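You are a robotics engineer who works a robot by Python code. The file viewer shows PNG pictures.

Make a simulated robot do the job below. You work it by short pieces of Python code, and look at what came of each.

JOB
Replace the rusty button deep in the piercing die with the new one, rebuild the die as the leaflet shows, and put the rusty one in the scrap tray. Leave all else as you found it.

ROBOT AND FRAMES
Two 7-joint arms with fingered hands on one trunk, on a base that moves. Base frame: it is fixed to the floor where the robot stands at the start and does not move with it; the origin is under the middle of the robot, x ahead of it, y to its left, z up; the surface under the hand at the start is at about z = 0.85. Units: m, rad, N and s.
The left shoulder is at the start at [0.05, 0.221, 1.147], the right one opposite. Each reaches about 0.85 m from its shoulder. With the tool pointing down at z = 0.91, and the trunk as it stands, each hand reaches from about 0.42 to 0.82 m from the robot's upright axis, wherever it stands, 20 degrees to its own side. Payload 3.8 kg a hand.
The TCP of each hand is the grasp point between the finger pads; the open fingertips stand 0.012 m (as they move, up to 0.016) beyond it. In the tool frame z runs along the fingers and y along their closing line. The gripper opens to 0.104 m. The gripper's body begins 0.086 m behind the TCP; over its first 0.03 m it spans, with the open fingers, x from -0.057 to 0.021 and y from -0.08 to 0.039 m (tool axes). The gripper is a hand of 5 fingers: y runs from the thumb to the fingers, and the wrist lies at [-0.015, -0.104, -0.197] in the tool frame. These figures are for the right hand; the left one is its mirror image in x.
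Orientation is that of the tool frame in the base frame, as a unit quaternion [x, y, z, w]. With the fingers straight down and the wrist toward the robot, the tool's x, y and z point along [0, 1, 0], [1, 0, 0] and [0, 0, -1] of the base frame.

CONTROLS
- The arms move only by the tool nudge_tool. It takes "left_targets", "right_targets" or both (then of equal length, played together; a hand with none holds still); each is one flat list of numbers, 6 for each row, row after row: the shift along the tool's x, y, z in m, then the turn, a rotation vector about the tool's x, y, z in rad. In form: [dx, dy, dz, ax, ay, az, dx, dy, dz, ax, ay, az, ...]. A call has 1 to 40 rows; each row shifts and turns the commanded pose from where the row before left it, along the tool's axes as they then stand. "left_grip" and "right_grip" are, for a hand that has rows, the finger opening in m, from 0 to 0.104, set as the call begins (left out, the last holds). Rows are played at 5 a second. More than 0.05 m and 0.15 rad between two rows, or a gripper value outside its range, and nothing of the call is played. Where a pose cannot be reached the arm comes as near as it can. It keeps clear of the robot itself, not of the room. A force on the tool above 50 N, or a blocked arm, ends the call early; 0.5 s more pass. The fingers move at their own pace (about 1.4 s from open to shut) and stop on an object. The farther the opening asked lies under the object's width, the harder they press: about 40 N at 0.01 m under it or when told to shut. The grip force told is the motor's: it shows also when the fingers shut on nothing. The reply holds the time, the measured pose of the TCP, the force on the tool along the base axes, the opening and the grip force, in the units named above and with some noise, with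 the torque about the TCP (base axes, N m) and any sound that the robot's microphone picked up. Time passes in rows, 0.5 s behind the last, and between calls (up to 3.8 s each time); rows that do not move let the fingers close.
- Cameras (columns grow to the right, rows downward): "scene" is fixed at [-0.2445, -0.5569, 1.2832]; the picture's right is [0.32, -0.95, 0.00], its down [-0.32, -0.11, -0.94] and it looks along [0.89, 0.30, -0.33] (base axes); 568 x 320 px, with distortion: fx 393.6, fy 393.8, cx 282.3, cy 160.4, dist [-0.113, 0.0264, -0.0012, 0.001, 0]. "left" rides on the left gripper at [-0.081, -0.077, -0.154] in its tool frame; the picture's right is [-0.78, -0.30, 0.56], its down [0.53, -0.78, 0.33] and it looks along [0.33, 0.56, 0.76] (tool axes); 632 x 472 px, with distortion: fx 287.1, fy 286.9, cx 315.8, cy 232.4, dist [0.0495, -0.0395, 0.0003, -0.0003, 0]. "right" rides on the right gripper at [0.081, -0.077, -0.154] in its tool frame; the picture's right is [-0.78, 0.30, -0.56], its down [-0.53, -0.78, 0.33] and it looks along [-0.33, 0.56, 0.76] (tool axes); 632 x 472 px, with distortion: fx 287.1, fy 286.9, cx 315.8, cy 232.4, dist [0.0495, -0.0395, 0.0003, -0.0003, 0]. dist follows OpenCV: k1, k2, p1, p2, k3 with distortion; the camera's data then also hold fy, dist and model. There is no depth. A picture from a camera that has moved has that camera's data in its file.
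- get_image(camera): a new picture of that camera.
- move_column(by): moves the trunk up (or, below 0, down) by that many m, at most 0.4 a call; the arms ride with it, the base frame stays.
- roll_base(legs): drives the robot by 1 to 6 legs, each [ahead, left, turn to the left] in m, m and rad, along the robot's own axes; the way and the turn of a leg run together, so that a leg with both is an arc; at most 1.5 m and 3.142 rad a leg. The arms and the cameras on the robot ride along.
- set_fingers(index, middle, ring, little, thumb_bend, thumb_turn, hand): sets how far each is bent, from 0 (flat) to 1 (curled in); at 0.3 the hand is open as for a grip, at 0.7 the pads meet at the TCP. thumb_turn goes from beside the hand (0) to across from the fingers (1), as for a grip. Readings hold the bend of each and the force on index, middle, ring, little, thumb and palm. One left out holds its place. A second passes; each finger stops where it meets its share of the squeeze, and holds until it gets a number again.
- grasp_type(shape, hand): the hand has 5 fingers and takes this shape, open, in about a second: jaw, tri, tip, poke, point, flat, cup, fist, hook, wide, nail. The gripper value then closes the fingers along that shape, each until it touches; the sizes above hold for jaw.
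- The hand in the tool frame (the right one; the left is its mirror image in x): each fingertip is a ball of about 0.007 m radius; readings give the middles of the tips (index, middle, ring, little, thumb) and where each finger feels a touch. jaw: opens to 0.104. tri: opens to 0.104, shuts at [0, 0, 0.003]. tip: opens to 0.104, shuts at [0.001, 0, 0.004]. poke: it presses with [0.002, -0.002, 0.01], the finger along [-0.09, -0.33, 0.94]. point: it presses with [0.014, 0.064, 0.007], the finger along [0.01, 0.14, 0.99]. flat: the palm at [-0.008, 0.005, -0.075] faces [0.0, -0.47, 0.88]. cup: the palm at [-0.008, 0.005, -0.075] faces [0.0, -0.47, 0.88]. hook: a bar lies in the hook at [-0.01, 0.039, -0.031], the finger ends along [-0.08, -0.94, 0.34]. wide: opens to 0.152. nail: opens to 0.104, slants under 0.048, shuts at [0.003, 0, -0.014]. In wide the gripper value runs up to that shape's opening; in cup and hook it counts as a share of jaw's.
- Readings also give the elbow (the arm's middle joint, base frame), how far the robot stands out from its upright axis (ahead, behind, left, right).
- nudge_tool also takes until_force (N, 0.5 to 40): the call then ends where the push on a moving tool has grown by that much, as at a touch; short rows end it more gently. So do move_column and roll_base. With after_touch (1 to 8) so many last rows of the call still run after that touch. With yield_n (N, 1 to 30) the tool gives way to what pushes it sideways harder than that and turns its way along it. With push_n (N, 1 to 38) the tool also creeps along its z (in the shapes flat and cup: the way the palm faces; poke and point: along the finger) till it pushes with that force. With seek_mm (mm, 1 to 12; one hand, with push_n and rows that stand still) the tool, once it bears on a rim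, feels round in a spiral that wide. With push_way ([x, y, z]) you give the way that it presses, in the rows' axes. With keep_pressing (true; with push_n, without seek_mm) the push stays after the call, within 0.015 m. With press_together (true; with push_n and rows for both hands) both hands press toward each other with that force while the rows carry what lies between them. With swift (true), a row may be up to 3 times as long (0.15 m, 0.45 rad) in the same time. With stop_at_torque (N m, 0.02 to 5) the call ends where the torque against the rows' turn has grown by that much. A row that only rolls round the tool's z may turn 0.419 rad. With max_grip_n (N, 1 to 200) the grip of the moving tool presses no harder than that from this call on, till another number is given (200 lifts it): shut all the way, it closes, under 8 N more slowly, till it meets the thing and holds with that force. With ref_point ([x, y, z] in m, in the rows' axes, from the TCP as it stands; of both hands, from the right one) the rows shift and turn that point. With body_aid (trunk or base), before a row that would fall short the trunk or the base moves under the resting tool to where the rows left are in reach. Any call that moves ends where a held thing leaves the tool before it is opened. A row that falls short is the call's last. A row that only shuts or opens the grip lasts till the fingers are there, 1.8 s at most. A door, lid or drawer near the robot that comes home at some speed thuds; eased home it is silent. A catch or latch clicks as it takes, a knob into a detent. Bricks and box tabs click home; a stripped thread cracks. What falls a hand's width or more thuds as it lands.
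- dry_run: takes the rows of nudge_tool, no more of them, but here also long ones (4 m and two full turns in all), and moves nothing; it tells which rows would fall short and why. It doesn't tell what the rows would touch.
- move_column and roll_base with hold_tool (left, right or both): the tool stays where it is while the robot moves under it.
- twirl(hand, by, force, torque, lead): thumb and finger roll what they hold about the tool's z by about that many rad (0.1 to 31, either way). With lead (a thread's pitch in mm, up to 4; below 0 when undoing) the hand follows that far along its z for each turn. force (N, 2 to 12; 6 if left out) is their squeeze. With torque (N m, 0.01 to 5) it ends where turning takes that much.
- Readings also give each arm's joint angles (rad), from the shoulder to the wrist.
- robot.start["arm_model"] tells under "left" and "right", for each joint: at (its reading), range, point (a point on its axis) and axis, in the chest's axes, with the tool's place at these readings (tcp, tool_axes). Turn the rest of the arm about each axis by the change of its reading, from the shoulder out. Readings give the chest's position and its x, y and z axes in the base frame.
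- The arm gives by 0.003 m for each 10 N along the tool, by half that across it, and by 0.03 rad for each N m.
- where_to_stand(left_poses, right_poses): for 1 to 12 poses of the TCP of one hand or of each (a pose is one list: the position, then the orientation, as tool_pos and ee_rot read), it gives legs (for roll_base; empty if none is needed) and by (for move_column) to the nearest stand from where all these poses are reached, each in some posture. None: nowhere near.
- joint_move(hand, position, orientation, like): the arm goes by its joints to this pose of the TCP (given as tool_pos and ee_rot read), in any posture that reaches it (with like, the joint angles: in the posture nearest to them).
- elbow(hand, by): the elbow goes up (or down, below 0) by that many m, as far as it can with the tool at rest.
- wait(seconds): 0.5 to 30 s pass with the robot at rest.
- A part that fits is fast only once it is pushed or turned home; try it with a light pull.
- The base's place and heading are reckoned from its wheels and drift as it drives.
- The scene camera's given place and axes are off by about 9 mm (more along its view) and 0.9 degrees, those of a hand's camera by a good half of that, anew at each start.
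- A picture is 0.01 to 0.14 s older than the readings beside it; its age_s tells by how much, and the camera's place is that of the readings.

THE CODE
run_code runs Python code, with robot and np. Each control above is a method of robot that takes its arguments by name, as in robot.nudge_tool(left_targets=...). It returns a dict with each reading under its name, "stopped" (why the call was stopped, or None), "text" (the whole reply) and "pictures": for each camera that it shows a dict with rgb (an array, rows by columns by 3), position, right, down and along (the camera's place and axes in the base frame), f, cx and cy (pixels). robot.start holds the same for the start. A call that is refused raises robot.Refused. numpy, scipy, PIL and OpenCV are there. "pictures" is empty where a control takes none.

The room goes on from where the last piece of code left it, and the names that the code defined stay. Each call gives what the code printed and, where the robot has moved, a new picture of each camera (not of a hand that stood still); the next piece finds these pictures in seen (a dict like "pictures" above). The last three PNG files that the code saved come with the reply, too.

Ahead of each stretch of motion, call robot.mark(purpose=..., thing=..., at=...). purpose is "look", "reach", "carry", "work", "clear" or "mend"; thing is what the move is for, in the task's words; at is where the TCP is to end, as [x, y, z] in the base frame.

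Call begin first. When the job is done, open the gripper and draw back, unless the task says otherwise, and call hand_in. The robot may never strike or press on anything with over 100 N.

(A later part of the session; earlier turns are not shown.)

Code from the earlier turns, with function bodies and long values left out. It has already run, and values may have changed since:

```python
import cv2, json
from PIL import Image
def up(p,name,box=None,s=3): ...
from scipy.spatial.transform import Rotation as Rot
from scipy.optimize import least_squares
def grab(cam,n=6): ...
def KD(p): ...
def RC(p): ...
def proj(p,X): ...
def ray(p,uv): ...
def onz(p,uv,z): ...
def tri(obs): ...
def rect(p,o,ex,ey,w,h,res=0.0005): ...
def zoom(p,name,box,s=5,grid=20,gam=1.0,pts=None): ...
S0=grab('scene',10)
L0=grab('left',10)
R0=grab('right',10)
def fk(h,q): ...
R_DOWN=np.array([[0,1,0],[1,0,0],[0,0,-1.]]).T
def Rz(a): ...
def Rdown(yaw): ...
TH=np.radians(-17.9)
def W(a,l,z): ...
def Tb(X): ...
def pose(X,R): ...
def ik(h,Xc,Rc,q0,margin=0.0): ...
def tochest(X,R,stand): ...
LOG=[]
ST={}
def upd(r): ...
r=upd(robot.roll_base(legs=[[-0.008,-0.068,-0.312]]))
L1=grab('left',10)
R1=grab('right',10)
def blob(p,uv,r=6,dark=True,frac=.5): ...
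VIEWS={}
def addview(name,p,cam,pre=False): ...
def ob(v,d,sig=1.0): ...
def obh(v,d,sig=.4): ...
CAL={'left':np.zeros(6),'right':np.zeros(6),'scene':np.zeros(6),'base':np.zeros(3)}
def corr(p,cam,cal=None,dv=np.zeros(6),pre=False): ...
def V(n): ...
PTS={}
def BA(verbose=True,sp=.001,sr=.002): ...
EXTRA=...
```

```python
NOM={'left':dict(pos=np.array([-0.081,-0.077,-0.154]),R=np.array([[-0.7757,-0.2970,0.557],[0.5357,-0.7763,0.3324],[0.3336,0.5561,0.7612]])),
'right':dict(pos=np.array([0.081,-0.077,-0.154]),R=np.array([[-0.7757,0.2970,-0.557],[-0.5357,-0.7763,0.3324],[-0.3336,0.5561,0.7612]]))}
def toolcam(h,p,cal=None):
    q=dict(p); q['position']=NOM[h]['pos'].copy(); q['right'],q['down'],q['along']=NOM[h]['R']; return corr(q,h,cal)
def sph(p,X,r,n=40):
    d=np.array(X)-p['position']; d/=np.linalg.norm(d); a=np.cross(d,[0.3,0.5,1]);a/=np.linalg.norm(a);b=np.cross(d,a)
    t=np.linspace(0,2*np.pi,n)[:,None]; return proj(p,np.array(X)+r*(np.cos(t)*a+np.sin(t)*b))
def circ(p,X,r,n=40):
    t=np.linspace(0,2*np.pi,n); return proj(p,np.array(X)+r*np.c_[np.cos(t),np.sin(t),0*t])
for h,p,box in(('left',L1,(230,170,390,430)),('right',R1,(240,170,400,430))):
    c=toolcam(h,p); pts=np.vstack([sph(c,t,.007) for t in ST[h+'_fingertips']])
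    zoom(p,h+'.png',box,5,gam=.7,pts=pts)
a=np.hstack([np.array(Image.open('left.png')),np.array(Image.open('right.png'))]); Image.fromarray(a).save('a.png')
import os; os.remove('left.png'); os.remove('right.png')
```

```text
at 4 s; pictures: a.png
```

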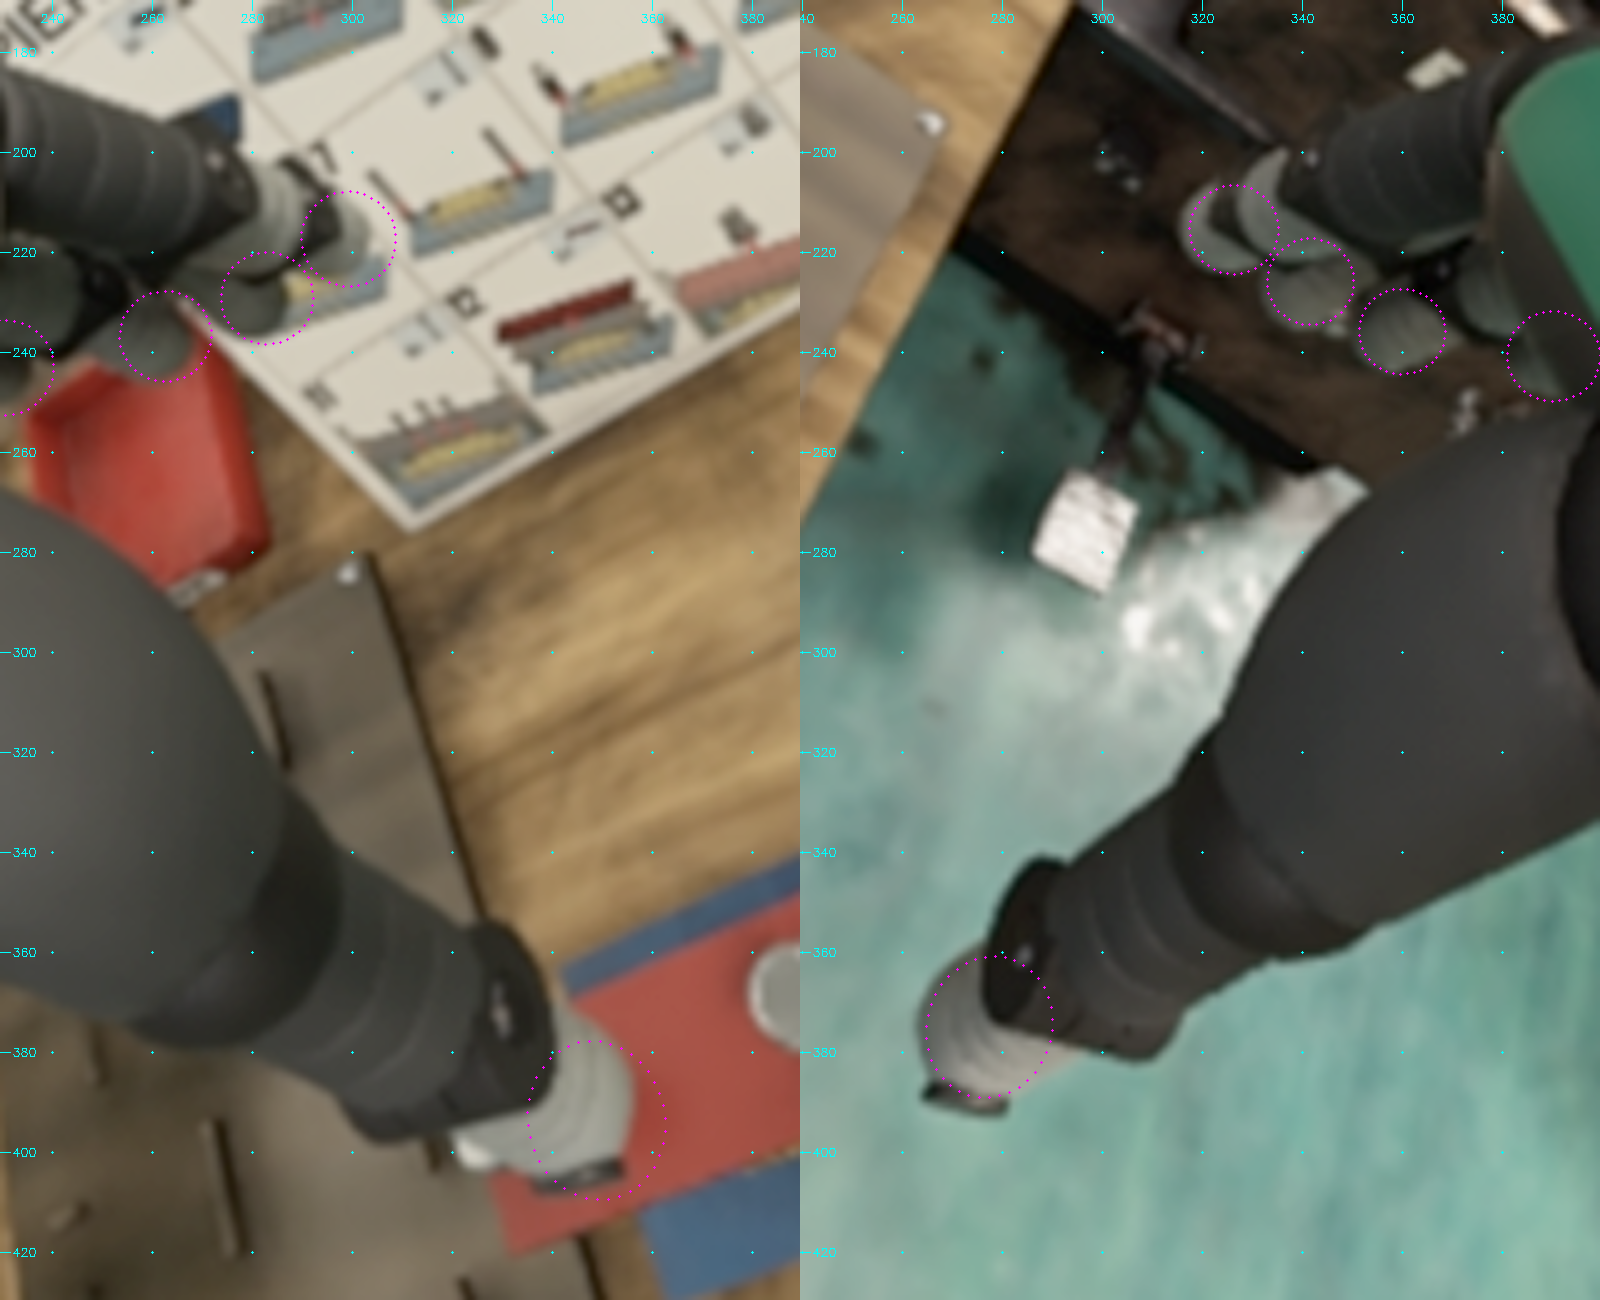

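```python
TIPOBS={'right':[],'left':[]}
ft=ST['right_fingertips']; TIPOBS['right']+=[(ft[0],(324.5,215)),(ft[1],(340,227)),(ft[2],(359,236)),(ft[4],(276,375))]
ft=ST['left_fingertips']; TIPOBS['left']+=[(ft[0],(294,215)),(ft[1],(278,227.5)),(ft[2],(259,235.5)),(ft[4],(343,389))]
def tipres(P,cal):
    o=[]
    for h,p in(('left',L1),('right',R1)):
        c=toolcam(h,p,cal); o.append(((proj(c,[t for t,_ in TIPOBS[h]])-np.array([u for _,u in TIPOBS[h]]))/1.3).ravel())
    return np.concatenate(o)
EXTRA.append(tipres)
BA(); print(tipres(PTS,CAL)*1.3)
from scipy.spatial.transform import Slerp
from scipy.ndimage import gaussian_filter1d
CMD={}
def meas(h): return np.array(ST[h+'_tool_pos']),Rot.from_quat(ST[h+'_ee_rot']).as_matrix()
def sync(h): CMD[h]=meas(h)
sync('left');sync('right')
def RT(yaw=0,pitch=0,roll=0):
    # degrees, table frame; pitch>0 tips the fingers ahead, roll about the ahead axis
    return Rz(TH+np.radians(yaw))@Rot.from_euler('xy',[roll,-pitch],degrees=True).as_matrix()@R_DOWN
def showpose(p,R): 
    e=Rot.from_matrix(Rz(-TH)@R@R_DOWN.T).as_euler('xyz',degrees=True); return '%s roll %.1f pitch %.1f yaw %.1f'%(Tb(p),e[0],-e[1],e[2])
def densepath(h,wps,rnd=.02,start=None):
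    p0,R0=start or CMD[h]; Ps=[p0];Rs=[R0]
    for w in wps:
        Ps.append(W(*w[0])); Rs.append(w[1] if len(w)>1 and w[1] is not None else Rs[-1])
    L=[max(np.linalg.norm(Ps[i+1]-Ps[i]),np.linalg.norm(Rot.from_matrix(Rs[i].T@Rs[i+1]).as_rotvec())/3,1e-6) for i in range(len(Ps)-1)]
    s=np.r_[0,np.cumsum(L)]; N=max(int(s[-1]/.0005),20); t=np.linspace(0,s[-1],N)
    X=np.c_[[np.interp(t,s,np.array(Ps)[:,k]) for k in range(3)]].T
    RR=Slerp(s,Rot.from_matrix(Rs))(np.clip(t,0,s[-1])); rv=(Rot.from_matrix(R0).inv()*RR).as_rotvec()
    if len(Ps)>2 and rnd>0:
        Y=np.c_[X,rv]; k=min(int(rnd/(t[1]-t[0])),N-2)
        if k>1:
            pad=np.vstack([2*Y[0]-Y[k:0:-1],Y,2*Y[-1]-Y[-2:-k-2:-1]]); w=np.hanning(2*k+1); w/=w.sum()
            Y=np.c_[[np.convolve(pad[:,j],w,'valid') for j in range(6)]].T; X=Y[:,:3]; rv=Y[:,3:]
    return t,X,rv,R0
def prof(n,acc=2.0,dec=3.0):
    k=np.arange(n)+.5; v=np.minimum(1,np.minimum(k/acc,(n-k)/dec)); return np.r_[0,np.cumsum(v)]/v.sum()
def mkrows(h,dp,n,acc=2.,dec=3.):
    t,X,rv,R0=dp; u=prof(n,acc,dec)*t[-1]
    Xs=np.c_[[np.interp(u,t,X[:,k]) for k in range(3)]].T; Rs=R0@Rot.from_rotvec(np.c_[[np.interp(u,t,rv[:,k]) for k in range(3)]].T).as_matrix()
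    rows=[np.r_[(Xs[i+1]-Xs[i])@Rs[i],Rot.from_matrix(Rs[i].T@Rs[i+1]).as_rotvec()] for i in range(n)]
    return np.array(rows),(Xs[-1],Rs[-1])
def report(r,hs):
    print('t',r.get('time_s'),'stopped:',r['stopped'])
    for k in r:
        if k not in robot.start: print('  ',k,':',r[k])
    for h in hs:
        print(' ',h,showpose(*meas(h)),'| meas-cmd mm',np.round((meas(h)[0]-CMD[h][0])@Rz(TH)*1000,1),'deg',np.round(np.degrees(Rot.from_matrix(meas(h)[1]@CMD[h][1].T).as_rotvec()@Rz(TH)),2))
        print('     F',np.round(np.array(ST[h+'_force'])@Rz(TH),1),'T',np.round(np.array(ST[h+'_wrist_torque'])@Rz(TH),2),'w',ST[h+'_width'],'g',ST[h+'_gripper_force'],'ff',ST[h+'_finger forces'],'q',ST[h+'_joint angles'])
def go(left=None,right=None,v=.042,rnd=.02,dry=False,hold=0,pre=0,acc=2.,dec=3.,n=None,**kw):
    dps={h:densepath(h,w,rnd) for h,w in(('left',left),('right',right)) if w is not None}
    if n is None:
        n=1
        while np.diff(prof(n,acc,dec)).max()*max(d[0][-1] for d in dps.values())>v: n+=1
    a={};ends={}
    for h,d in dps.items():
        rows,ends[h]=mkrows(h,d,n,acc,dec); a[h+'_targets']=[float(x) for x in np.vstack([np.zeros((pre,6)),rows,np.zeros((hold,6))]).ravel()]
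    if dry:
        r=robot.dry_run(**a); print(n,r['text']); return r
    r=upd(robot.nudge_tool(**a,**kw))
    for h in dps:
        CMD[h]=ends[h]
    report(r,list(dps))
    if r['stopped']:
        for h in dps: sync(h)
    return r
for h in CMD: print(h,showpose(*CMD[h]))
sh=Tb(PTS['shank'])
go(left=[((0.0,0.31,1.10),RT(-35))],right=[((-0.01,-0.15,1.10),RT(0)),((sh[0],sh[1],1.055),RT(0))],rnd=.08,dry=True)
```

```text
cost 18.638151984937824 107
left [ 5.1  0.3  5.9 -0.5  0.3 -2.8] [0.8 0.9 1.1 4.  3.6 3. ]
right [ 3.5  0.9 -7.1  1.   0.8  0.7] [0.9 1.  1.2 3.5 3.6 3. ]
scene [  0.3  -1.1   6.1  -2.6 -15.1  -7.9] [3.  3.5 2.7 4.  4.1 3.8]
base [-0.0001  0.0004 -0.0007]
S0 rms 0.24 [ 0. -0.  0. -0. -0. -0.] []
L0 rms 0.16 [-0.4 -0.5  0.4  0.6 -0.9 -0.5] []
R0 rms 0.24 [-0.   0.5 -0.6 -0.6 -0.4 -0.4] []
L1 rms 0.27 [ 0.4 -0.1  0.5 -0.3  0.3 -0.2] []
R1 rms 0.16 [-0.   0.  -0.4  0.3  0.1  0.3] []
sock2 [ 0.1365 -0.2706  0.882 ] [2.3 1.6 2.8]
shs [ 0.1166 -0.3851  0.8733] [2.2 1.9 3. ]
p3 [ 0.002  -0.2855  0.8917] [1.7 1.4 2.6]
btn [ 0.0615 -0.3093  0.8785] [2.  1.6 2.8]
pilL [-0.0023  0.1141  0.9981] [1.9 2.  2.4]
pilR [-0.0019 -0.1051  0.9981] [1.7 1.3 2.4]
shank [-0.0018  0.0049  1.0097] [1.9 1.8 2.8]
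redNL [-0.0294  0.135   0.9661] [1.9 2.1 2.4]
redNR [-0.0301 -0.1279  0.9661] [1.6 1.3 2.4]
redFR [ 0.024  -0.1278  0.9661] [1.8 1.3 2.4]
blueNR [-0.0569 -0.1309  0.8746] [1.7 1.5 2.9]
blueFR [ 0.0513 -0.1308  0.8744] [2.2 1.5 2.9]
bNL [-0.0835 -0.1746  0.8651] [1.7 1.4 2.9]
bFR [ 0.167  -0.4408  0.8651] [3.2 2.5 2.9]
lbF [0.2472 0.1811 0.8651] [4.  2.7 2.9]
leafBL [0.2537 0.1486 0.8549] [4.5 2.7 4.2]
leafBR [ 0.2401 -0.2704  0.8543] [3.4 2.  3.6]
leafTR [ 0.3894 -0.2739  1.1154] [4.1 2.4 2.1]
peg1 [ 0.0162 -0.3448  0.8727] [2.3 1.8 3. ]
peg2 [ 0.0163 -0.4099  0.8727] [1.9 2.  2.9]
blueNL [-0.0563  0.1381  0.8746] [2.1 2.4 2.9]
lbN [-0.0822  0.1822  0.8651] [2.2 2.7 2.9]
sock1 [ 0.1363 -0.2056  0.882 ] [2.4 1.5 2.8]
p1 [ 0.0022 -0.1957  0.8917] [1.8 1.3 2.7]
p2 [ 0.002  -0.2405  0.8917] [1.7 1.4 2.7]
bFL [ 0.1679 -0.1749  0.865 ] [2.8 1.7 2.9]
[ 0.9974  0.537   0.8925 -0.1469 -0.3196 -0.5721 -0.6431  0.6287  0.7164  0.7122  0.4868 -0.9064 -0.2549  0.0723 -0.2838 -0.3724]
left [ 0.0293 -0.0566  1.2534] roll 0.1 pitch -0.2 yaw 0.1
right [-0.1055 -0.4495  1.1756] roll 0.2 pitch -0.0 yaw -0.1
15 every row is in reach
left fingertips at the last pose, as now bent (base frame): [[0.535, 0.009, 1.097], [0.549, 0.019, 1.095], [0.563, 0.028, 1.099], [0.573, 0.04, 1.118], [0.469, 0.106, 1.097]]
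right fingertips at the last pose, as now bent (base frame): [[0.464, -0.242, 1.051], [0.46, -0.258, 1.05], [0.455, -0.274, 1.054], [0.448, -0.288, 1.073], [0.351, -0.211, 1.052]]
at 4 s; pictures: scene
```

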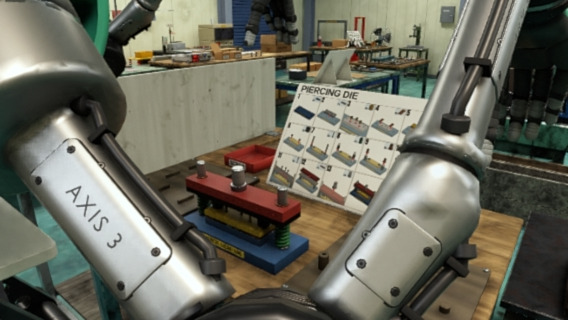

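```python
s=V('S0'); print('panel bottom',[Tb(x) for x in onz(s,[(170,166),(220,150),(275,132)],.852)])
l=V('L0'); print('panel bottom L0',[Tb(x) for x in onz(l,[(223,398),(246,90)],.852)])
def onl(p,uv,l0):
    d=ray(p,uv)@Rz(TH); o=Tb(p['position']); t=(l0-o[1])/d[:,1]; return o+d*t[:,None]
def ona(p,uv,a0):
    d=ray(p,uv)@Rz(TH); o=Tb(p['position']); t=(a0-o[0])/d[:,0]; return o+d*t[:,None]
print('top',onl(s,[(130,74),(275,57)],.53))
print('ribs',[Tb(x) for x in onz(l,[(348.5,208),(350.5,234),(353,255),(356,286),(374,309),(378,347),(382.5,378),(389,424),(284,273),(284,300),(313.5,317),(315,420),(267,386),(266,411)],.872)])
print('tray',[Tb(x) for x in onz(l,[(292,135),(345,108),(356,170),(291,190)],.885)])
def top(p,z,a0,a1,l0,l1,res=.0005,grid=.01,gam=.8):
    im=rect(p,W(a1,l1,z),Rz(TH)@[0,-1,0],Rz(TH)@[-1,0,0],l1-l0,a1-a0,res)
    im=(255*(im/255.)**gam).astype(np.uint8)
    if grid:
        for a in np.arange(np.ceil(a0/grid),a1/grid)*grid:
            y=int(round((a1-a)/res)); cv2.putText(im,'%d'%round(a*1000),(2,y+4),0,.35,(0,255,255),1)
            for l_ in np.arange(np.ceil(l0/grid),l1/grid)*grid: cv2.circle(im,(int(round((l1-l_)/res)),y),1,(0,255,255),-1)
        for l_ in np.arange(np.ceil(l0/grid),l1/grid)*grid: cv2.putText(im,'%d'%round(l_*1000),(int(round((l1-l_)/res))-10,10),0,.35,(0,255,255),1)
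    return im
def save(name,*ims,ax=1):
    if ax==1: H=max(i.shape[0] for i in ims); a=np.hstack([np.pad(i,((0,H-i.shape[0]),(0,4),(0,0))) for i in ims])
    else: H=max(i.shape[1] for i in ims); a=np.vstack([np.pad(i,((0,4),(0,H-i.shape[1]),(0,0))) for i in ims])
    Image.fromarray(a).save(name)
save('a.png',top(l,.868,-.12,.45,.12,.6,.0006,.02))
```

```text
panel bottom [array([0.1767, 0.4768, 0.852 ]), array([0.3868, 0.4692, 0.852 ]), array([0.6888, 0.4633, 0.852 ])]
panel bottom L0 [array([-0.0519,  0.5302,  0.852 ]), array([0.7444, 0.5417, 0.852 ])]
top [[0.106  0.53   1.1422]
 [0.7736 0.53   1.1411]]
ribs [array([0.2237, 0.2397, 0.872 ]), array([0.1764, 0.2409, 0.872 ]), array([0.1407, 0.2404, 0.872 ]), array([0.0924, 0.2408, 0.872 ]), array([0.0564, 0.2176, 0.872 ]), array([0.0086, 0.2189, 0.872 ]), array([-0.0268,  0.2183,  0.872 ]), array([-0.074 ,  0.2176,  0.872 ]), array([0.1404, 0.3768, 0.872 ]), array([0.093 , 0.3764, 0.872 ]), array([0.0579, 0.3176, 0.872 ]), array([-0.0743,  0.3212,  0.872 ]), array([-0.0336,  0.4088,  0.872 ]), array([-0.0663,  0.4093,  0.872 ])]
tray [array([0.433 , 0.3461, 0.885 ]), array([0.427 , 0.2199, 0.885 ]), array([0.2808, 0.213 , 0.885 ]), array([0.297 , 0.3499, 0.885 ])]
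at 4 s; pictures: a.png
```

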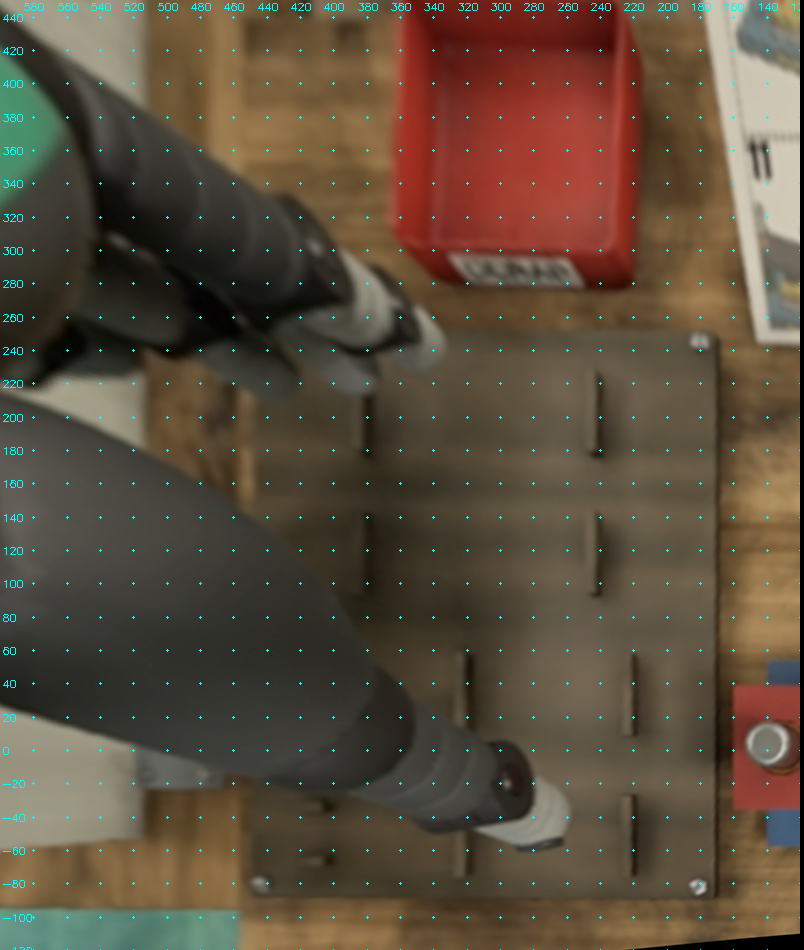

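```python
def mark(p,t,x): robot.mark(purpose=p,thing=t,at=[float(a) for a in W(*x)])
mark('reach','shank of the die',(sh[0],sh[1],1.05))
r=go(left=[((0.0,0.30,1.10),RT(-35))],right=[((-0.01,-0.15,1.10),RT(0)),((sh[0],sh[1]+0.002,1.05),RT(0))],rnd=.08,right_grip=0.05)
print(Tb(ST['left_elbow']),Tb(ST['right_elbow']),ST['chest position'])
r=upd(robot.grasp_type(shape='tri',hand='right')); print(r['text'])
```

```text
t 8.0 stopped: None
   left joints allow a turn about the tool's z of : [2.967, -2.793]
   right joints allow a turn about the tool's z of : [0.349, -3.84]
  left [0.0008 0.2999 1.0991] roll -0.1 pitch 0.2 yaw -35.3 | meas-cmd mm [ 0.8 -0.1 -0.9] deg [-0.18 -0.14 -0.27]
     F [-0.6 -0.9 -0.2] T [ 0.   -0.01  0.  ] w 0.1035 g 0.0 ff [0.0, 0.0, 0.0, 0.0, 0.1, 0.0] q [0.541, 1.183, -0.391, 1.998, 1.358, -1.204, -0.049]
  right [-0.0022  0.0087  1.0487] roll 0.1 pitch -0.1 yaw -0.1 | meas-cmd mm [-0.4  1.9 -1.3] deg [ 0.07  0.09 -0.08]
     F [-0.6 -0.6  0.3] T [-0.   -0.02 -0.01] w 0.0499 g 0.2 ff [0.1, 0.0, 0.0, 0.0, 0.1, 0.0] q [0.709, 0.333, -0.855, 1.995, 0.258, -1.763, 0.927]
[-0.3581  0.5212  1.2107] [-0.2482 -0.2617  1.097 ] [-0.0423, -0.0569, 1.3028]
time_s: 8.9
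left_tool_pos: [0.5008, 0.0489, 1.0992]
left_ee_rot: [0.949, 0.316, -0.001, 0.002]
left_force: [-1.1, 0.1, -0.6]
left_wrist_torque: [0.01, 0.02, -0.01]
left_width: 0.1035
left_gripper_force: 0.2
left_shape: jaw
left_bend: [0.3, 0.3, 0.3, 0.3, 0.3, 0.97]
left_finger forces: [0.0, 0.1, 0.0, 0.0, 0.1, 0.0]
left_fingertips: [[-0.0062, 0.0576, 0.0034], [0.0106, 0.0583, 0.0042], [0.0277, 0.0608, 0.0002], [0.0427, 0.057, -0.0194], [-0.0004, -0.0594, 0.0019]]
left_joint angles: [0.543, 1.183, -0.391, 1.998, 1.358, -1.204, -0.049]
left_elbow: [0.2274, 0.37, 1.2107]
right_tool_pos: [0.4085, -0.2272, 1.0487]
right_ee_rot: [0.809, 0.588, 0.0, -0.001]
right_force: [-0.2, 0.1, -1.1]
right_wrist_torque: [0.03, 0.03, -0.01]
right_width: 0.0983
right_gripper_force: 0.0
right_shape: tri
right_bend: [0.3, 0.3, 0.94, 0.93, 0.34, 0.98]
right_finger forces: [0.0, 0.0, 0.0, 0.1, 0.0, 0.0]
right_fingertips: [[0.0091, 0.0581, 0.0035], [-0.0093, 0.0594, 0.0047], [-0.0249, -0.0069, -0.0527], [-0.0377, -0.0076, -0.0574], [0.0004, -0.0585, 0.0012]]
right_joint angles: [0.709, 0.333, -0.855, 1.997, 0.258, -1.763, 0.927]
right_elbow: [0.0914, -0.4088, 1.097]
trunk travel left (down, up): [-0.375, 0.082]
robot x, y, heading: [-0.017, -0.0634, -0.316]
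stands out: [0.541, 0.351, 0.564, 0.361]
chest position: [-0.0424, -0.0568, 1.3028]
chest axes: [[0.9513, -0.3077, -0.0196], [0.3078, 0.9515, -0.0001], [0.0186, -0.0059, 0.9998]]
at 9 s; pictures: scene, right, left
```

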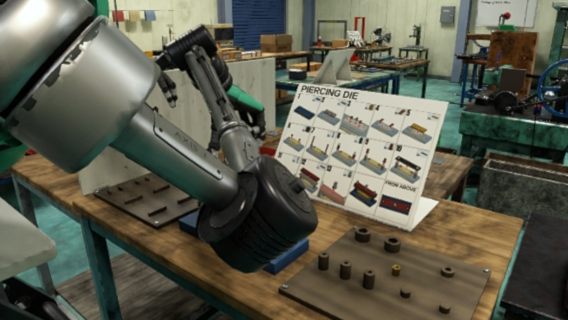

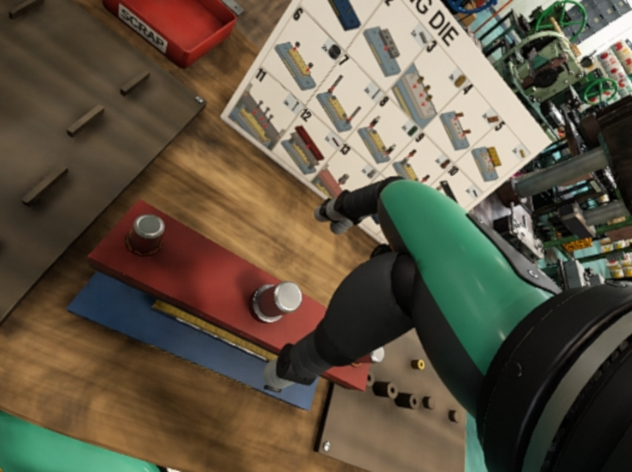

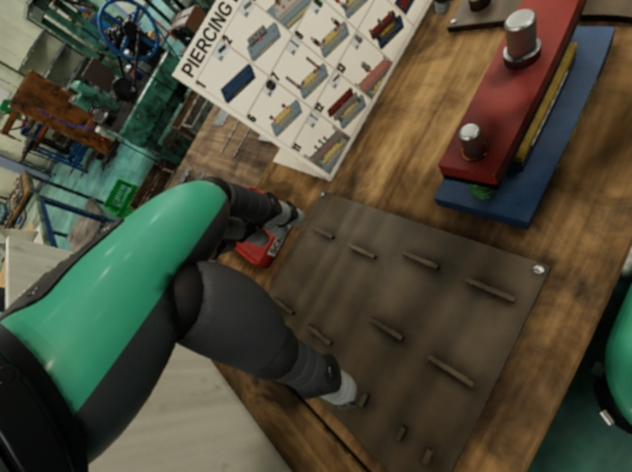

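```python
L2=grab('left',6);R2=grab('right',6);S2=grab('scene',6)
addview('L2',L2,'left');addview('R2',R2,'right')
def tiles(vn,keys,name,hw=14,s=9,cols=6,gam=.75):
    c=V(vn); T=[]; pr={}
    for k in keys:
        uv=proj(c,PTS[k])[0]
        if not(3<uv[0]<c['rgb'].shape[1]-3 and 3<uv[1]<c['rgb'].shape[0]-3): continue
        u,v=int(round(uv[0])),int(round(uv[1])); im=np.pad(c['rgb'],((hw,hw),(hw,hw),(0,0)))[v:v+2*hw+1,u:u+2*hw+1]
        im=cv2.resize((255*(im/255.)**gam).astype(np.uint8),None,fx=s,fy=s,interpolation=cv2.INTER_CUBIC)
        for d in range(-10,11,5):
            for e in range(-10,11,5): cv2.circle(im,(int((hw+d+.5)*s),int((hw+e+.5)*s)),1 if (d or e) else 2,(0,255,255) if (d or e) else (255,0,255),-1)
        cv2.putText(im,'%s %d,%d'%(k,u,v),(3,13),0,.5,(255,255,0),1); T.append(np.pad(im,((0,3),(0,3),(0,0))))
    while len(T)%cols: T.append(np.zeros_like(T[0]))
    Image.fromarray(np.vstack([np.hstack(T[i:i+cols]) for i in range(0,len(T),cols)])).save(name)
PTS.setdefault('redFL',W(0.0245,0.135,0.966)); PTS.setdefault('blueFL',W(0.052,0.138,0.8746))
tiles('R2',list(PTS),'r.png'); tiles('L2',list(PTS),'l.png')
```

```text
at 9 s; pictures: r.png, l.png
```

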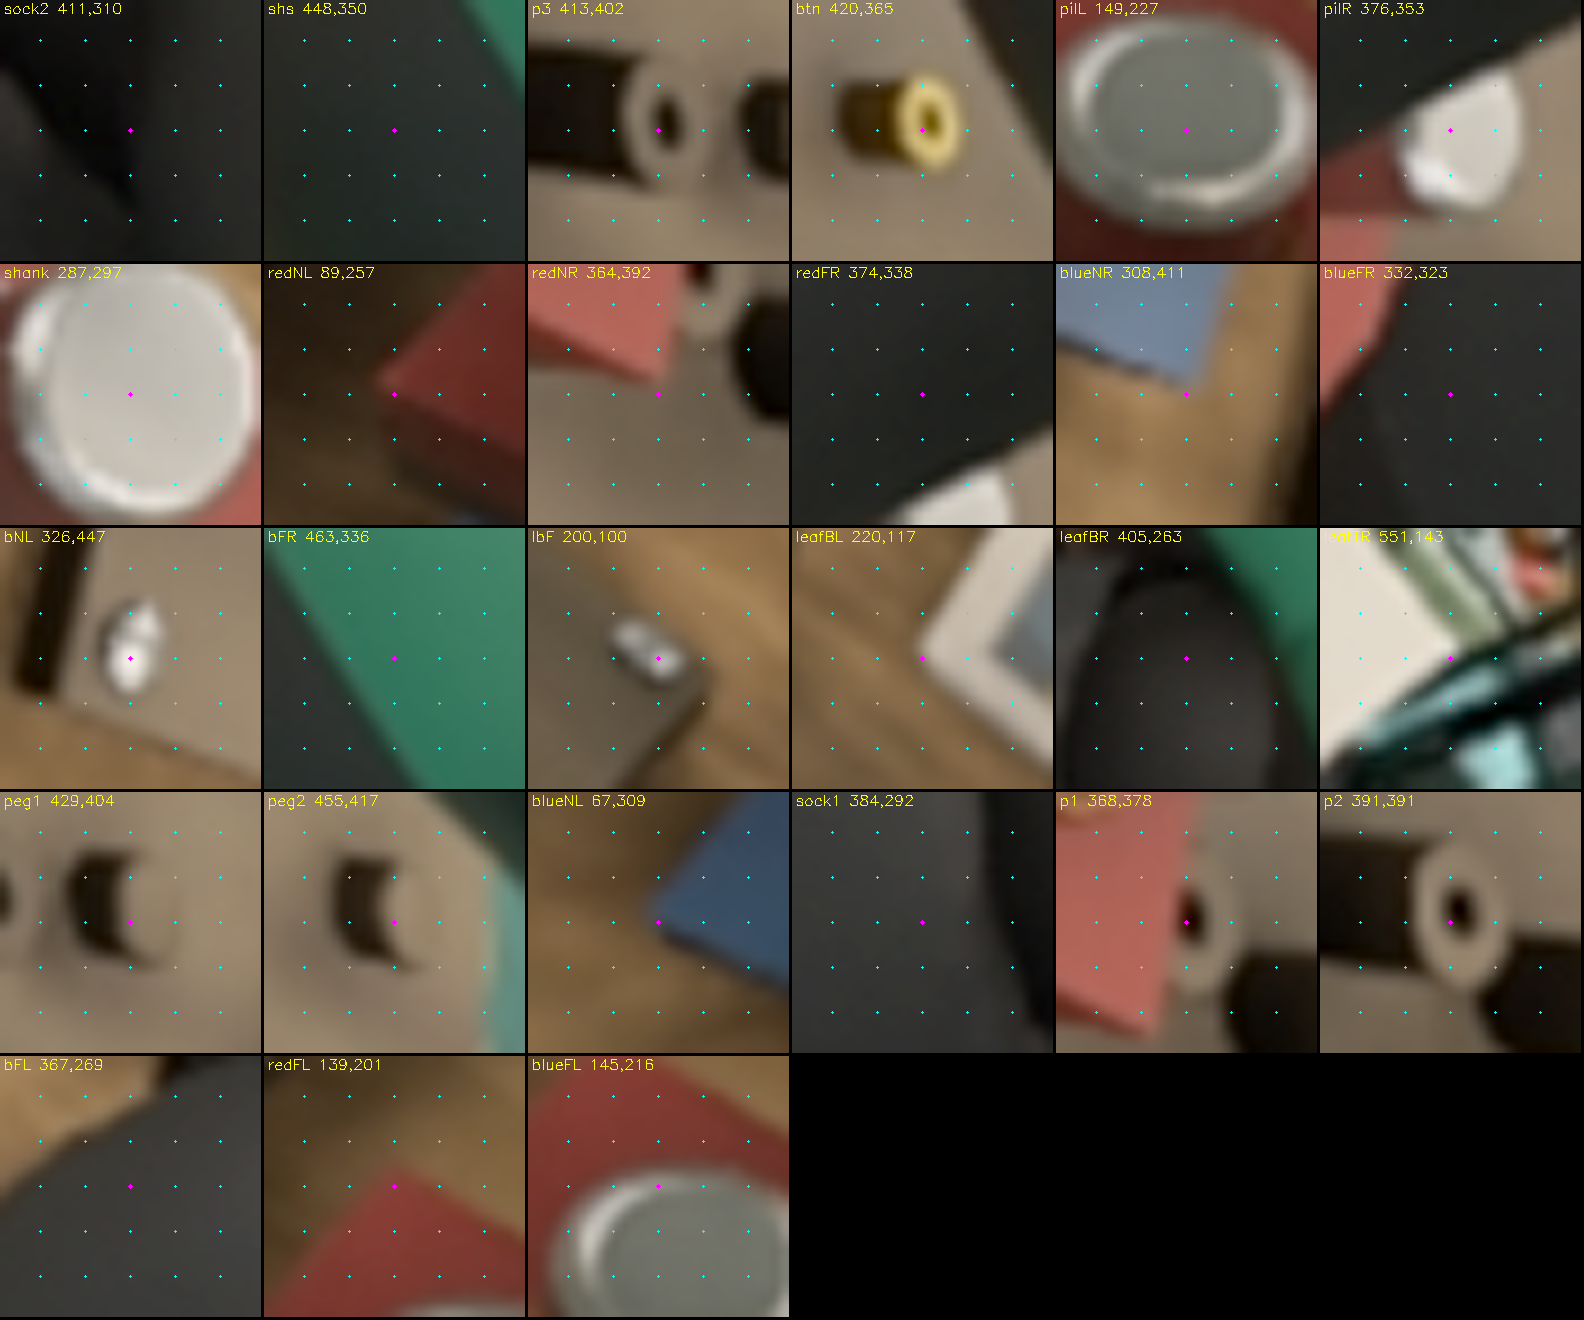

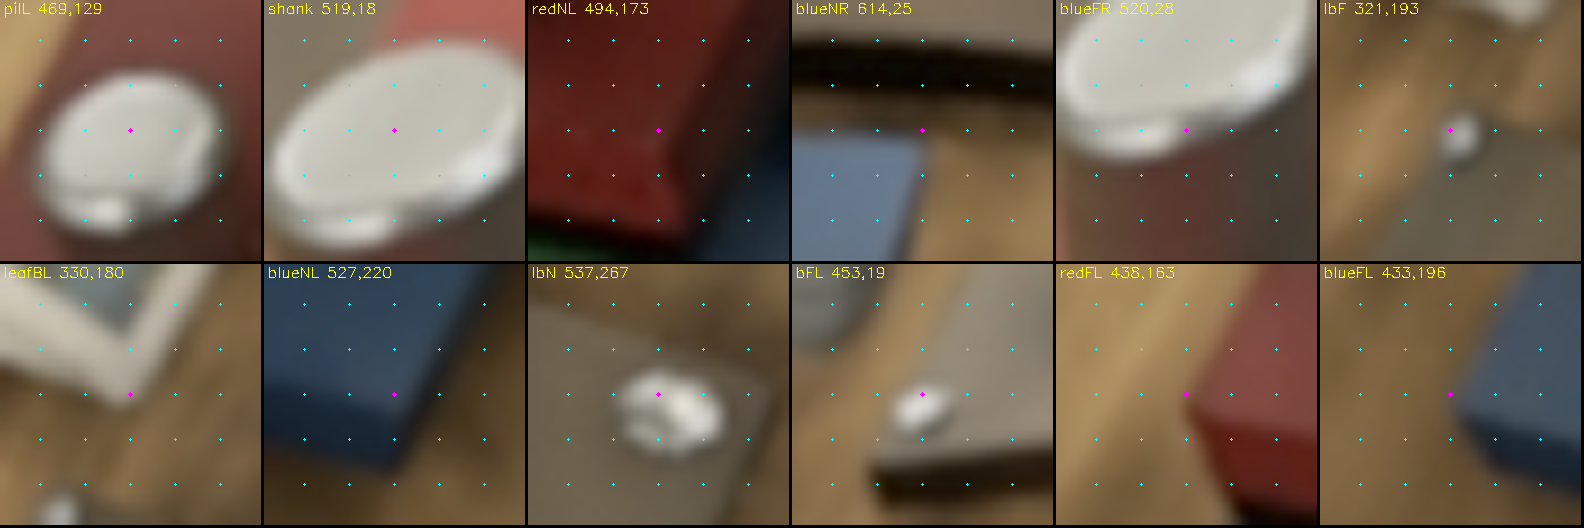

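```python
ob('R2',dict(p3=(414,401),btn=(420.8,364),p2=(392,389.6),pilL=(149.2,225),shank=(288.6,295.8)),.5)
ob('R2',dict(redNL=(86.6,255.5),redNR=(364.5,391),blueNR=(309.3,410.7),bNL=(326.4,445.8),lbF=(199,99),leafBL=(219.3,116.3),leafTR=(552.5,142),blueNL=(65.5,308),redFL=(139,198.3),peg1=(432,403),peg2=(457.3,416),pilR=(378,353.3)),.8)
ob('L2',dict(pilL=(469.2,130.7),shank=(519.8,18.8),redNL=(495,175.5),blueNR=(614.7,26),lbF=(322,193.6),leafBL=(329.2,181.8),blueNL=(528.3,222.5),lbN=(538.4,269.2),bFL=(452.8,20.6),redFL=(438,164.5),blueFL=(433.6,198.2)),.7)
EXTRA.append(lambda P,c:np.array([P['redFL'][2]-P['redNL'][2],P['blueFL'][2]-P['blueNL'][2]])/.0005)
BA()
c=V('R2'); sh=Tb(PTS['shank'])
pts=np.vstack([circ(c,W(sh[0],sh[1],z),r_,60) for z,r_ in((sh[2]-.001,.010),(.976,.010),(.976,.014),(.966,.014))])
zoom(R2,'r.png',(235,265,320,335),12,gam=.7,pts=pts)
c=V('L2')
pts=np.vstack([circ(c,W(sh[0],sh[1],z),r_,60) for z,r_ in((sh[2]-.001,.010),(.976,.010),(.976,.014),(.966,.014))])
zoom(L2,'l.png',(490,0,560,80),12,gam=.7,pts=pts)
```

```text
cost 26.86681325101951 163
left [ 5.3  0.   5.8 -1.3 -1.1 -3.5] [0.7 0.7 1.  2.5 2.6 2.3]
right [ 3.6  1.3 -6.7  2.   0.   1.3] [0.7 0.7 1.  2.7 2.6 2.2]
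scene [  1.3  -2.    6.   -3.9 -16.9  -8.4] [2.8 2.9 2.2 3.6 3.4 3. ]
base [-0.0003  0.0007  0.0005]
S0 rms 0.31 [ 0. -0.  0. -0. -0. -0.] []
L0 rms 0.24 [-0.6 -0.5  0.4  0.5 -1.  -0.3] []
R0 rms 0.24 [ 0.2  0.6 -0.9 -0.5  0.1 -0.8] []
L1 rms 0.28 [ 0.4 -0.   0.4 -0.6 -0.1 -0.3] []
R1 rms 0.17 [ 0.  -0.1 -0.4  0.9  0.1 -0.2] []
L2 rms 0.24 [-0.3 -0.4  0.   0.6 -0.2 -0.2] []
R2 rms 0.30 [-0.7  0.5  0.4 -0.9 -1.   1.1] []
sock2 [ 0.1371 -0.27    0.8816] [1.4 1.3 1.8]
shs [ 0.1174 -0.3846  0.8728] [1.5 1.5 1.9]
p3 [ 0.0025 -0.2851  0.8913] [1.1 1.2 1.5]
btn [ 0.0622 -0.3089  0.8779] [1.3 1.3 1.7]
pilL [-0.0022  0.1148  0.9986] [0.9 0.8 1.3]
pilR [-0.0022 -0.105   0.9986] [1.  0.9 1.3]
shank [-0.0019  0.005   1.0098] [0.9 0.9 1.4]
redNL [-0.0297  0.1366  0.9653] [1.  0.8 1.4]
redNR [-0.0299 -0.1273  0.9654] [1.  1.  1.4]
redFR [ 0.0244 -0.1272  0.9654] [1.1 1.  1.4]
blueNR [-0.0569 -0.1306  0.8742] [1.1 1.1 1.6]
blueFR [ 0.0516 -0.1303  0.8741] [1.3 1.1 1.6]
bNL [-0.0832 -0.1741  0.8645] [1.1 1.1 1.6]
bFR [ 0.1681 -0.4404  0.8645] [2.5 2.  1.7]
lbF [0.2471 0.1824 0.8646] [2.  1.2 1.7]
leafBL [0.2559 0.1514 0.8521] [2.3 1.2 2.5]
leafBR [ 0.241  -0.2696  0.8537] [2.5 1.6 2.8]
leafTR [ 0.3894 -0.273   1.1155] [2.3 1.8 1.6]
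peg1 [ 0.0164 -0.3449  0.8735] [1.5 1.5 1.8]
peg2 [ 0.0169 -0.4095  0.8734] [1.4 1.6 1.8]
redFL [0.0255 0.136  0.9653] [1.1 0.9 1.4]
blueFL [0.0519 0.1394 0.8741] [1.3 1.1 1.7]
blueNL [-0.0569  0.1393  0.8742] [1.1 0.9 1.6]
lbN [-0.0827  0.1833  0.8645] [1.2 1.1 1.7]
sock1 [ 0.1369 -0.205   0.8815] [1.4 1.2 1.8]
p1 [ 0.0026 -0.1953  0.8913] [1.1 1.1 1.6]
p2 [ 0.0025 -0.2401  0.8913] [1.1 1.1 1.5]
bFL [ 0.1688 -0.1739  0.8643] [1.6 1.3 1.7]
at 9 s; pictures: r.png, l.png
```

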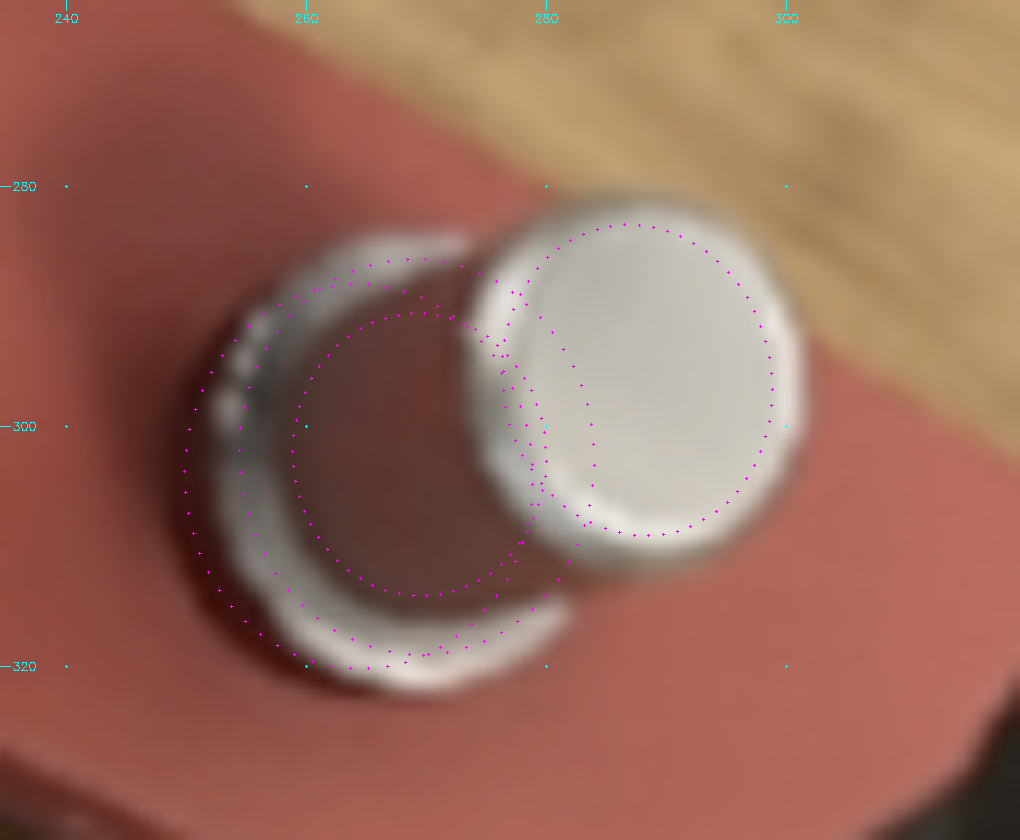

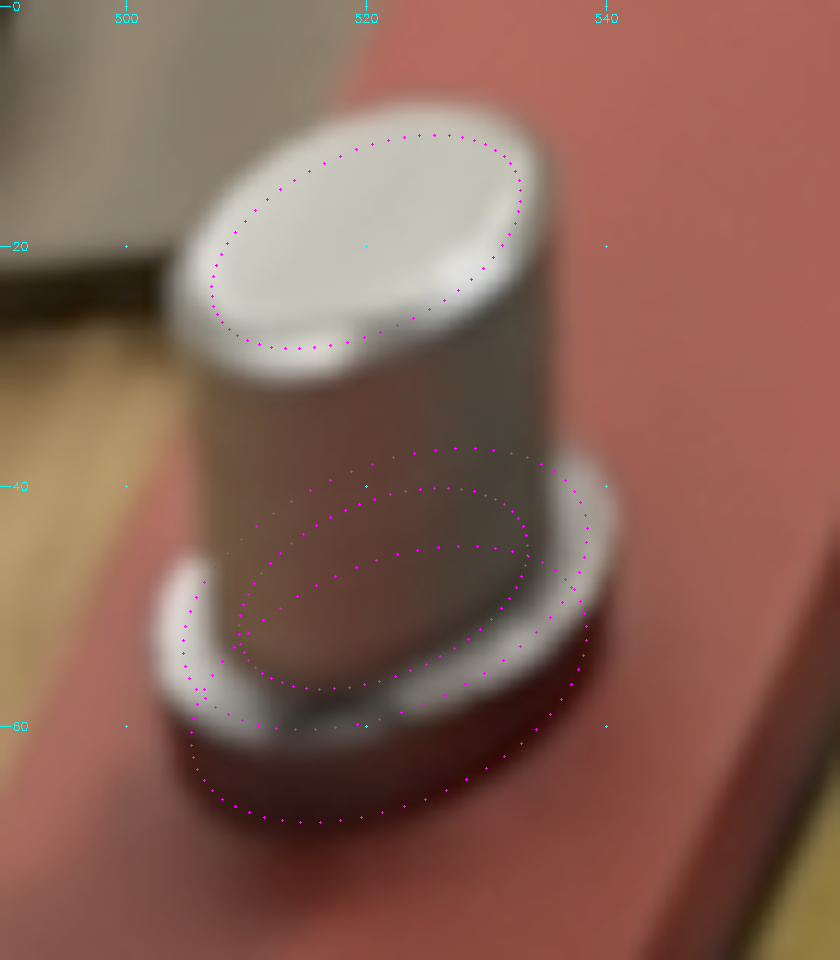

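```python
def toolpose(vn):
    c=V(vn); h=VIEWS[vn]['cam']; t=toolcam(h,c)
    R=RC(c).T@RC(t); return c['position']-R@t['position'],R
print(showpose(*toolpose('R2')),'|',showpose(*meas('right')),'|',showpose(*CMD['right']))
print(showpose(*toolpose('L2')),'|',showpose(*meas('left')),'|',showpose(*CMD['left']))
for nm,p,h in(('L2',L2,'left'),('R2',R2,'right')):
    print(nm,(p['position']-meas(h)[0])@meas(h)[1])
CMD['right']=((toolpose('R2')[0]*2+meas('right')[0]+CMD['right'][0])/4,CMD['right'][1])
mark('reach','shank of the die',(sh[0],sh[1],.994))
r=go(right=[((sh[0],sh[1],.994),RT(0))],v=.02,right_grip=0.045,hold=1)
print(ST['right_fingertips'])
```

```text
[-0.0018  0.01    1.0487] roll 0.0 pitch -0.2 yaw -0.1 | [-0.0022  0.0085  1.0487] roll 0.1 pitch -0.1 yaw -0.1 | [-0.0018  0.0069  1.05  ] roll -0.0 pitch -0.0 yaw 0.0
[0.0019 0.2988 1.0992] roll -0.2 pitch 0.2 yaw -35.2 | [0.0007 0.2996 1.0992] roll -0.2 pitch 0.2 yaw -35.3 | [0.  0.3 1.1] roll 0.0 pitch -0.0 yaw -35.0
L2 [-0.0812 -0.0759 -0.1537]
R2 [ 0.0825 -0.076  -0.155 ]
t 10.6 stopped: None
   right joints allow a turn about the tool's z of : [0.698, -3.84]
  right [-0.0023  0.003   0.9922] roll 0.1 pitch -0.1 yaw -0.1 | meas-cmd mm [-0.5 -2.  -1.8] deg [ 0.07  0.09 -0.08]
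     F [-0.4  0.4 -0.7] T [ 0.01 -0.01 -0.01] w 0.0441 g 0.1 ff [0.1, 0.0, 0.1, 0.1, 0.1, 0.0] q [0.616, 0.377, -0.894, 1.957, 0.195, -1.625, 0.948]
[[0.0074, 0.0283, 0.0035], [-0.0095, 0.03, 0.004], [-0.0254, -0.007, -0.0561], [-0.0355, -0.0079, -0.0617], [0.0, -0.0298, 0.0022]]
at 11 s; pictures: scene, right
```

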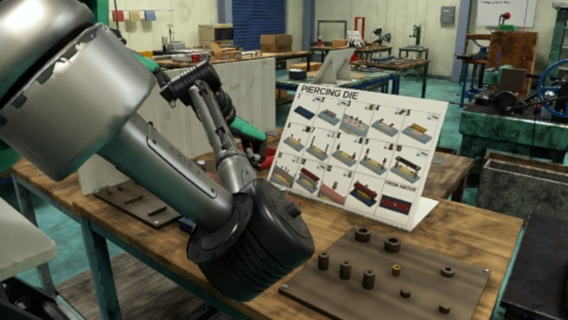

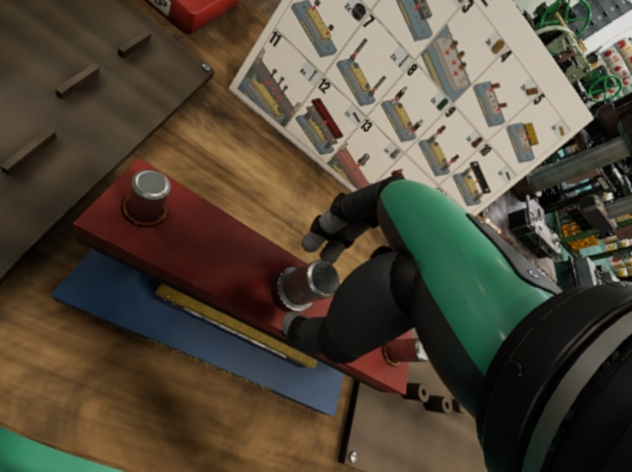

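```python
def patchmatch(ref,new,X,nrm,rad,srch=5):
    # ref,new: corrected cams; planar patch round X; returns uv in new and score
    u0=proj(new,X)[0]; H,Wd=new['rgb'].shape[:2]
    if not(rad+2<u0[0]<Wd-rad-3 and rad+2<u0[1]<H-rad-3): return None,0
    ui=np.round(u0).astype(int); g=np.mgrid[-rad:rad+1,-rad:rad+1]; uv=np.c_[g[1].ravel()+ui[0],g[0].ravel()+ui[1]].astype(float)
    d=ray(new,uv); t=((X-new['position'])@nrm)/(d@nrm); ur=proj(ref,new['position']+d*t[:,None]).astype(np.float32)
    if ur.min()<1 or ur[:,0].max()>ref['rgb'].shape[1]-2 or ur[:,1].max()>ref['rgb'].shape[0]-2: return None,0
    T=cv2.remap(ref['rgb'],ur[:,0].reshape(g[0].shape),ur[:,1].reshape(g[0].shape),cv2.INTER_CUBIC).astype(np.float32)
    k=rad+srch; I=cv2.copyMakeBorder(new['rgb'],k,k,k,k,cv2.BORDER_REPLICATE)[ui[1]:ui[1]+2*k+1,ui[0]:ui[0]+2*k+1].astype(np.float32)
    sc=cv2.matchTemplate(I,T,cv2.TM_CCOEFF_NORMED); y,x=np.unravel_index(sc.argmax(),sc.shape)
    if not(0<y<2*srch and 0<x<2*srch): return None,0
    A=sc[y-1:y+2,x-1:x+2]; gx=(A[1,2]-A[1,0])/2; gy=(A[2,1]-A[0,1])/2; Hs=np.array([[A[1,2]-2*A[1,1]+A[1,0],(A[2,2]-A[2,0]-A[0,2]+A[0,0])/4],[0,A[2,1]-2*A[1,1]+A[0,1]]]);Hs[1,0]=Hs[0,1]
    ev=np.linalg.eigvalsh(Hs)
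    if ev.max()>-0.004: return None,0
    dd=-np.linalg.solve(Hs,[gx,gy])
    if np.abs(dd).max()>1.2: return None,0
    return u0+np.array([x,y])-srch+dd,float(sc.max())
LN=np.cross(PTS['leafBR']-PTS['leafBL'],PTS['leafTR']-PTS['leafBR']);LN/=np.linalg.norm(LN)
UP=np.array([0,0,1.])
NRM={}
def autofeat(vn,tag):
    c=V(vn); g=cv2.cvtColor(c['rgb'],cv2.COLOR_RGB2GRAY); uv=cv2.goodFeaturesToTrack(g,900,.002,14,blockSize=9).reshape(-1,2); d=ray(c,uv); out=0
    ex=PTS['leafBR']-PTS['leafBL']; wd=np.linalg.norm(ex); ex/=wd; ey=np.cross(LN,ex)
    for u,dd in zip(uv,d):
        X=c['position']+dd*((PTS['leafBL']-c['position'])@LN)/(dd@LN); q=(X-PTS['leafBL']); e=(q@ex,q@ey)
        if 0.015<e[0]<wd-.015 and .015<e[1]<.27: n=LN
        else:
            X=onz(c,u,.853)[0]; a,l,_=Tb(X); n=UP
            if not((0.075<a<.22 and -.14<l<.14) or (-.1<a<-.075 and -.14<l<.14) or (.2<a<.3 and -.45<l<-.31)): continue
        if min([np.linalg.norm(X-PTS[k]) for k in NRM]+[1])<(.045 if n is LN else .025): continue
        k='%s%d'%(tag,out); out+=1; PTS[k]=X; NRM[k]=n; VIEWS[vn]['obs'][k]=(u.astype(float),.4)
    return out
def track(vn,keys=None,thr=.88,srch=5,rad=8):
    new=V(vn); n=0
    for k in keys or list(PTS):
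        if k in VIEWS[vn]['obs']: continue
        X=PTS[k]; best=[]
        for m,v in VIEWS.items():
            if m!=vn and k in v['obs'] and v['cam']!='scene':
                c=V(m); a=c['position']-X; b=new['position']-X
                best.append((np.arccos(np.clip(a@b/np.linalg.norm(a)/np.linalg.norm(b),-1,1))+.3*abs(np.log(np.linalg.norm(a)/np.linalg.norm(b))),m,c))
        best.sort(key=lambda x:x[0])
        for ang,m,c in best[:2]:
            if ang>(1.0 if k in NRM else .35): break
            nr=NRM.get(k,UP); d=ray(c,VIEWS[m]['obs'][k][0])[0]; Xr=c['position']+d*((X-c['position'])@nr)/(d@nr)
            uv,sc=patchmatch(c,new,Xr,nr,rad,srch)
            if uv is not None and sc>thr: VIEWS[vn]['obs'][k]=(uv,.4 if k in NRM else .5); n+=1; break
    return n
def pnp(vn,sp=.0015,sr=.003,verbose=True):
    v=VIEWS[vn]
    for it in range(2):
        ks=[k for k in v['obs'] if k in PTS]; X=np.array([PTS[k] for k in ks]); uv=np.array([v['obs'][k][0] for k in ks]); sg=np.array([v['obs'][k][1] for k in ks])
        f=lambda d:np.r_[((proj(corr(v['p'],v['cam'],None,d),X)-uv)/sg[:,None]).ravel(),d/np.array([sp]*3+[sr]*3)]
        s=least_squares(f,np.zeros(6),x_scale=.001,loss='soft_l1'); v['dv']=s.x; e=proj(V(vn),X)-uv
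        for k,ee in zip(ks,e):
            if np.linalg.norm(ee)>2: del v['obs'][k]
    if verbose: print(vn,'n',len(ks),'rms %.2f'%np.sqrt((e**2).mean()),'dv',np.round(s.x*1000,1),'tool',showpose(*toolpose(vn)))
print(autofeat('R2','a'),autofeat('L0','b'),autofeat('R0','c'))
for vn in['R2','L0','R0','L1','R1','L2']: print(vn,track(vn,list(NRM)))
R3=grab('right',4); addview('R3',R3,'right'); print(track('R3')); pnp('R3'); print([k for k in VIEWS['R3']['obs'] if k not in NRM])
c=V('R3'); pts=np.vstack([circ(c,W(sh[0],sh[1],z),r_,60) for z,r_ in((sh[2],.010),(.975,.0155))])
zoom(R3,'r.png',(265,215,365,345),8,gam=.7,pts=pts)
```

```text
55 6 11
R2 5
L0 28
R0 35
L1 54
R1 19
L2 42
49
R3 n 48 rms 0.27 dv [ 0.4 -1.5  1.3 -3.2 -1.1 -0.1] tool [-0.0015  0.0046  0.994 ] roll 0.1 pitch -0.2 yaw -0.1
['redNL', 'blueNR', 'bNL', 'lbF', 'leafBL', 'blueNL', 'p2']
at 11 s; pictures: r.png
```

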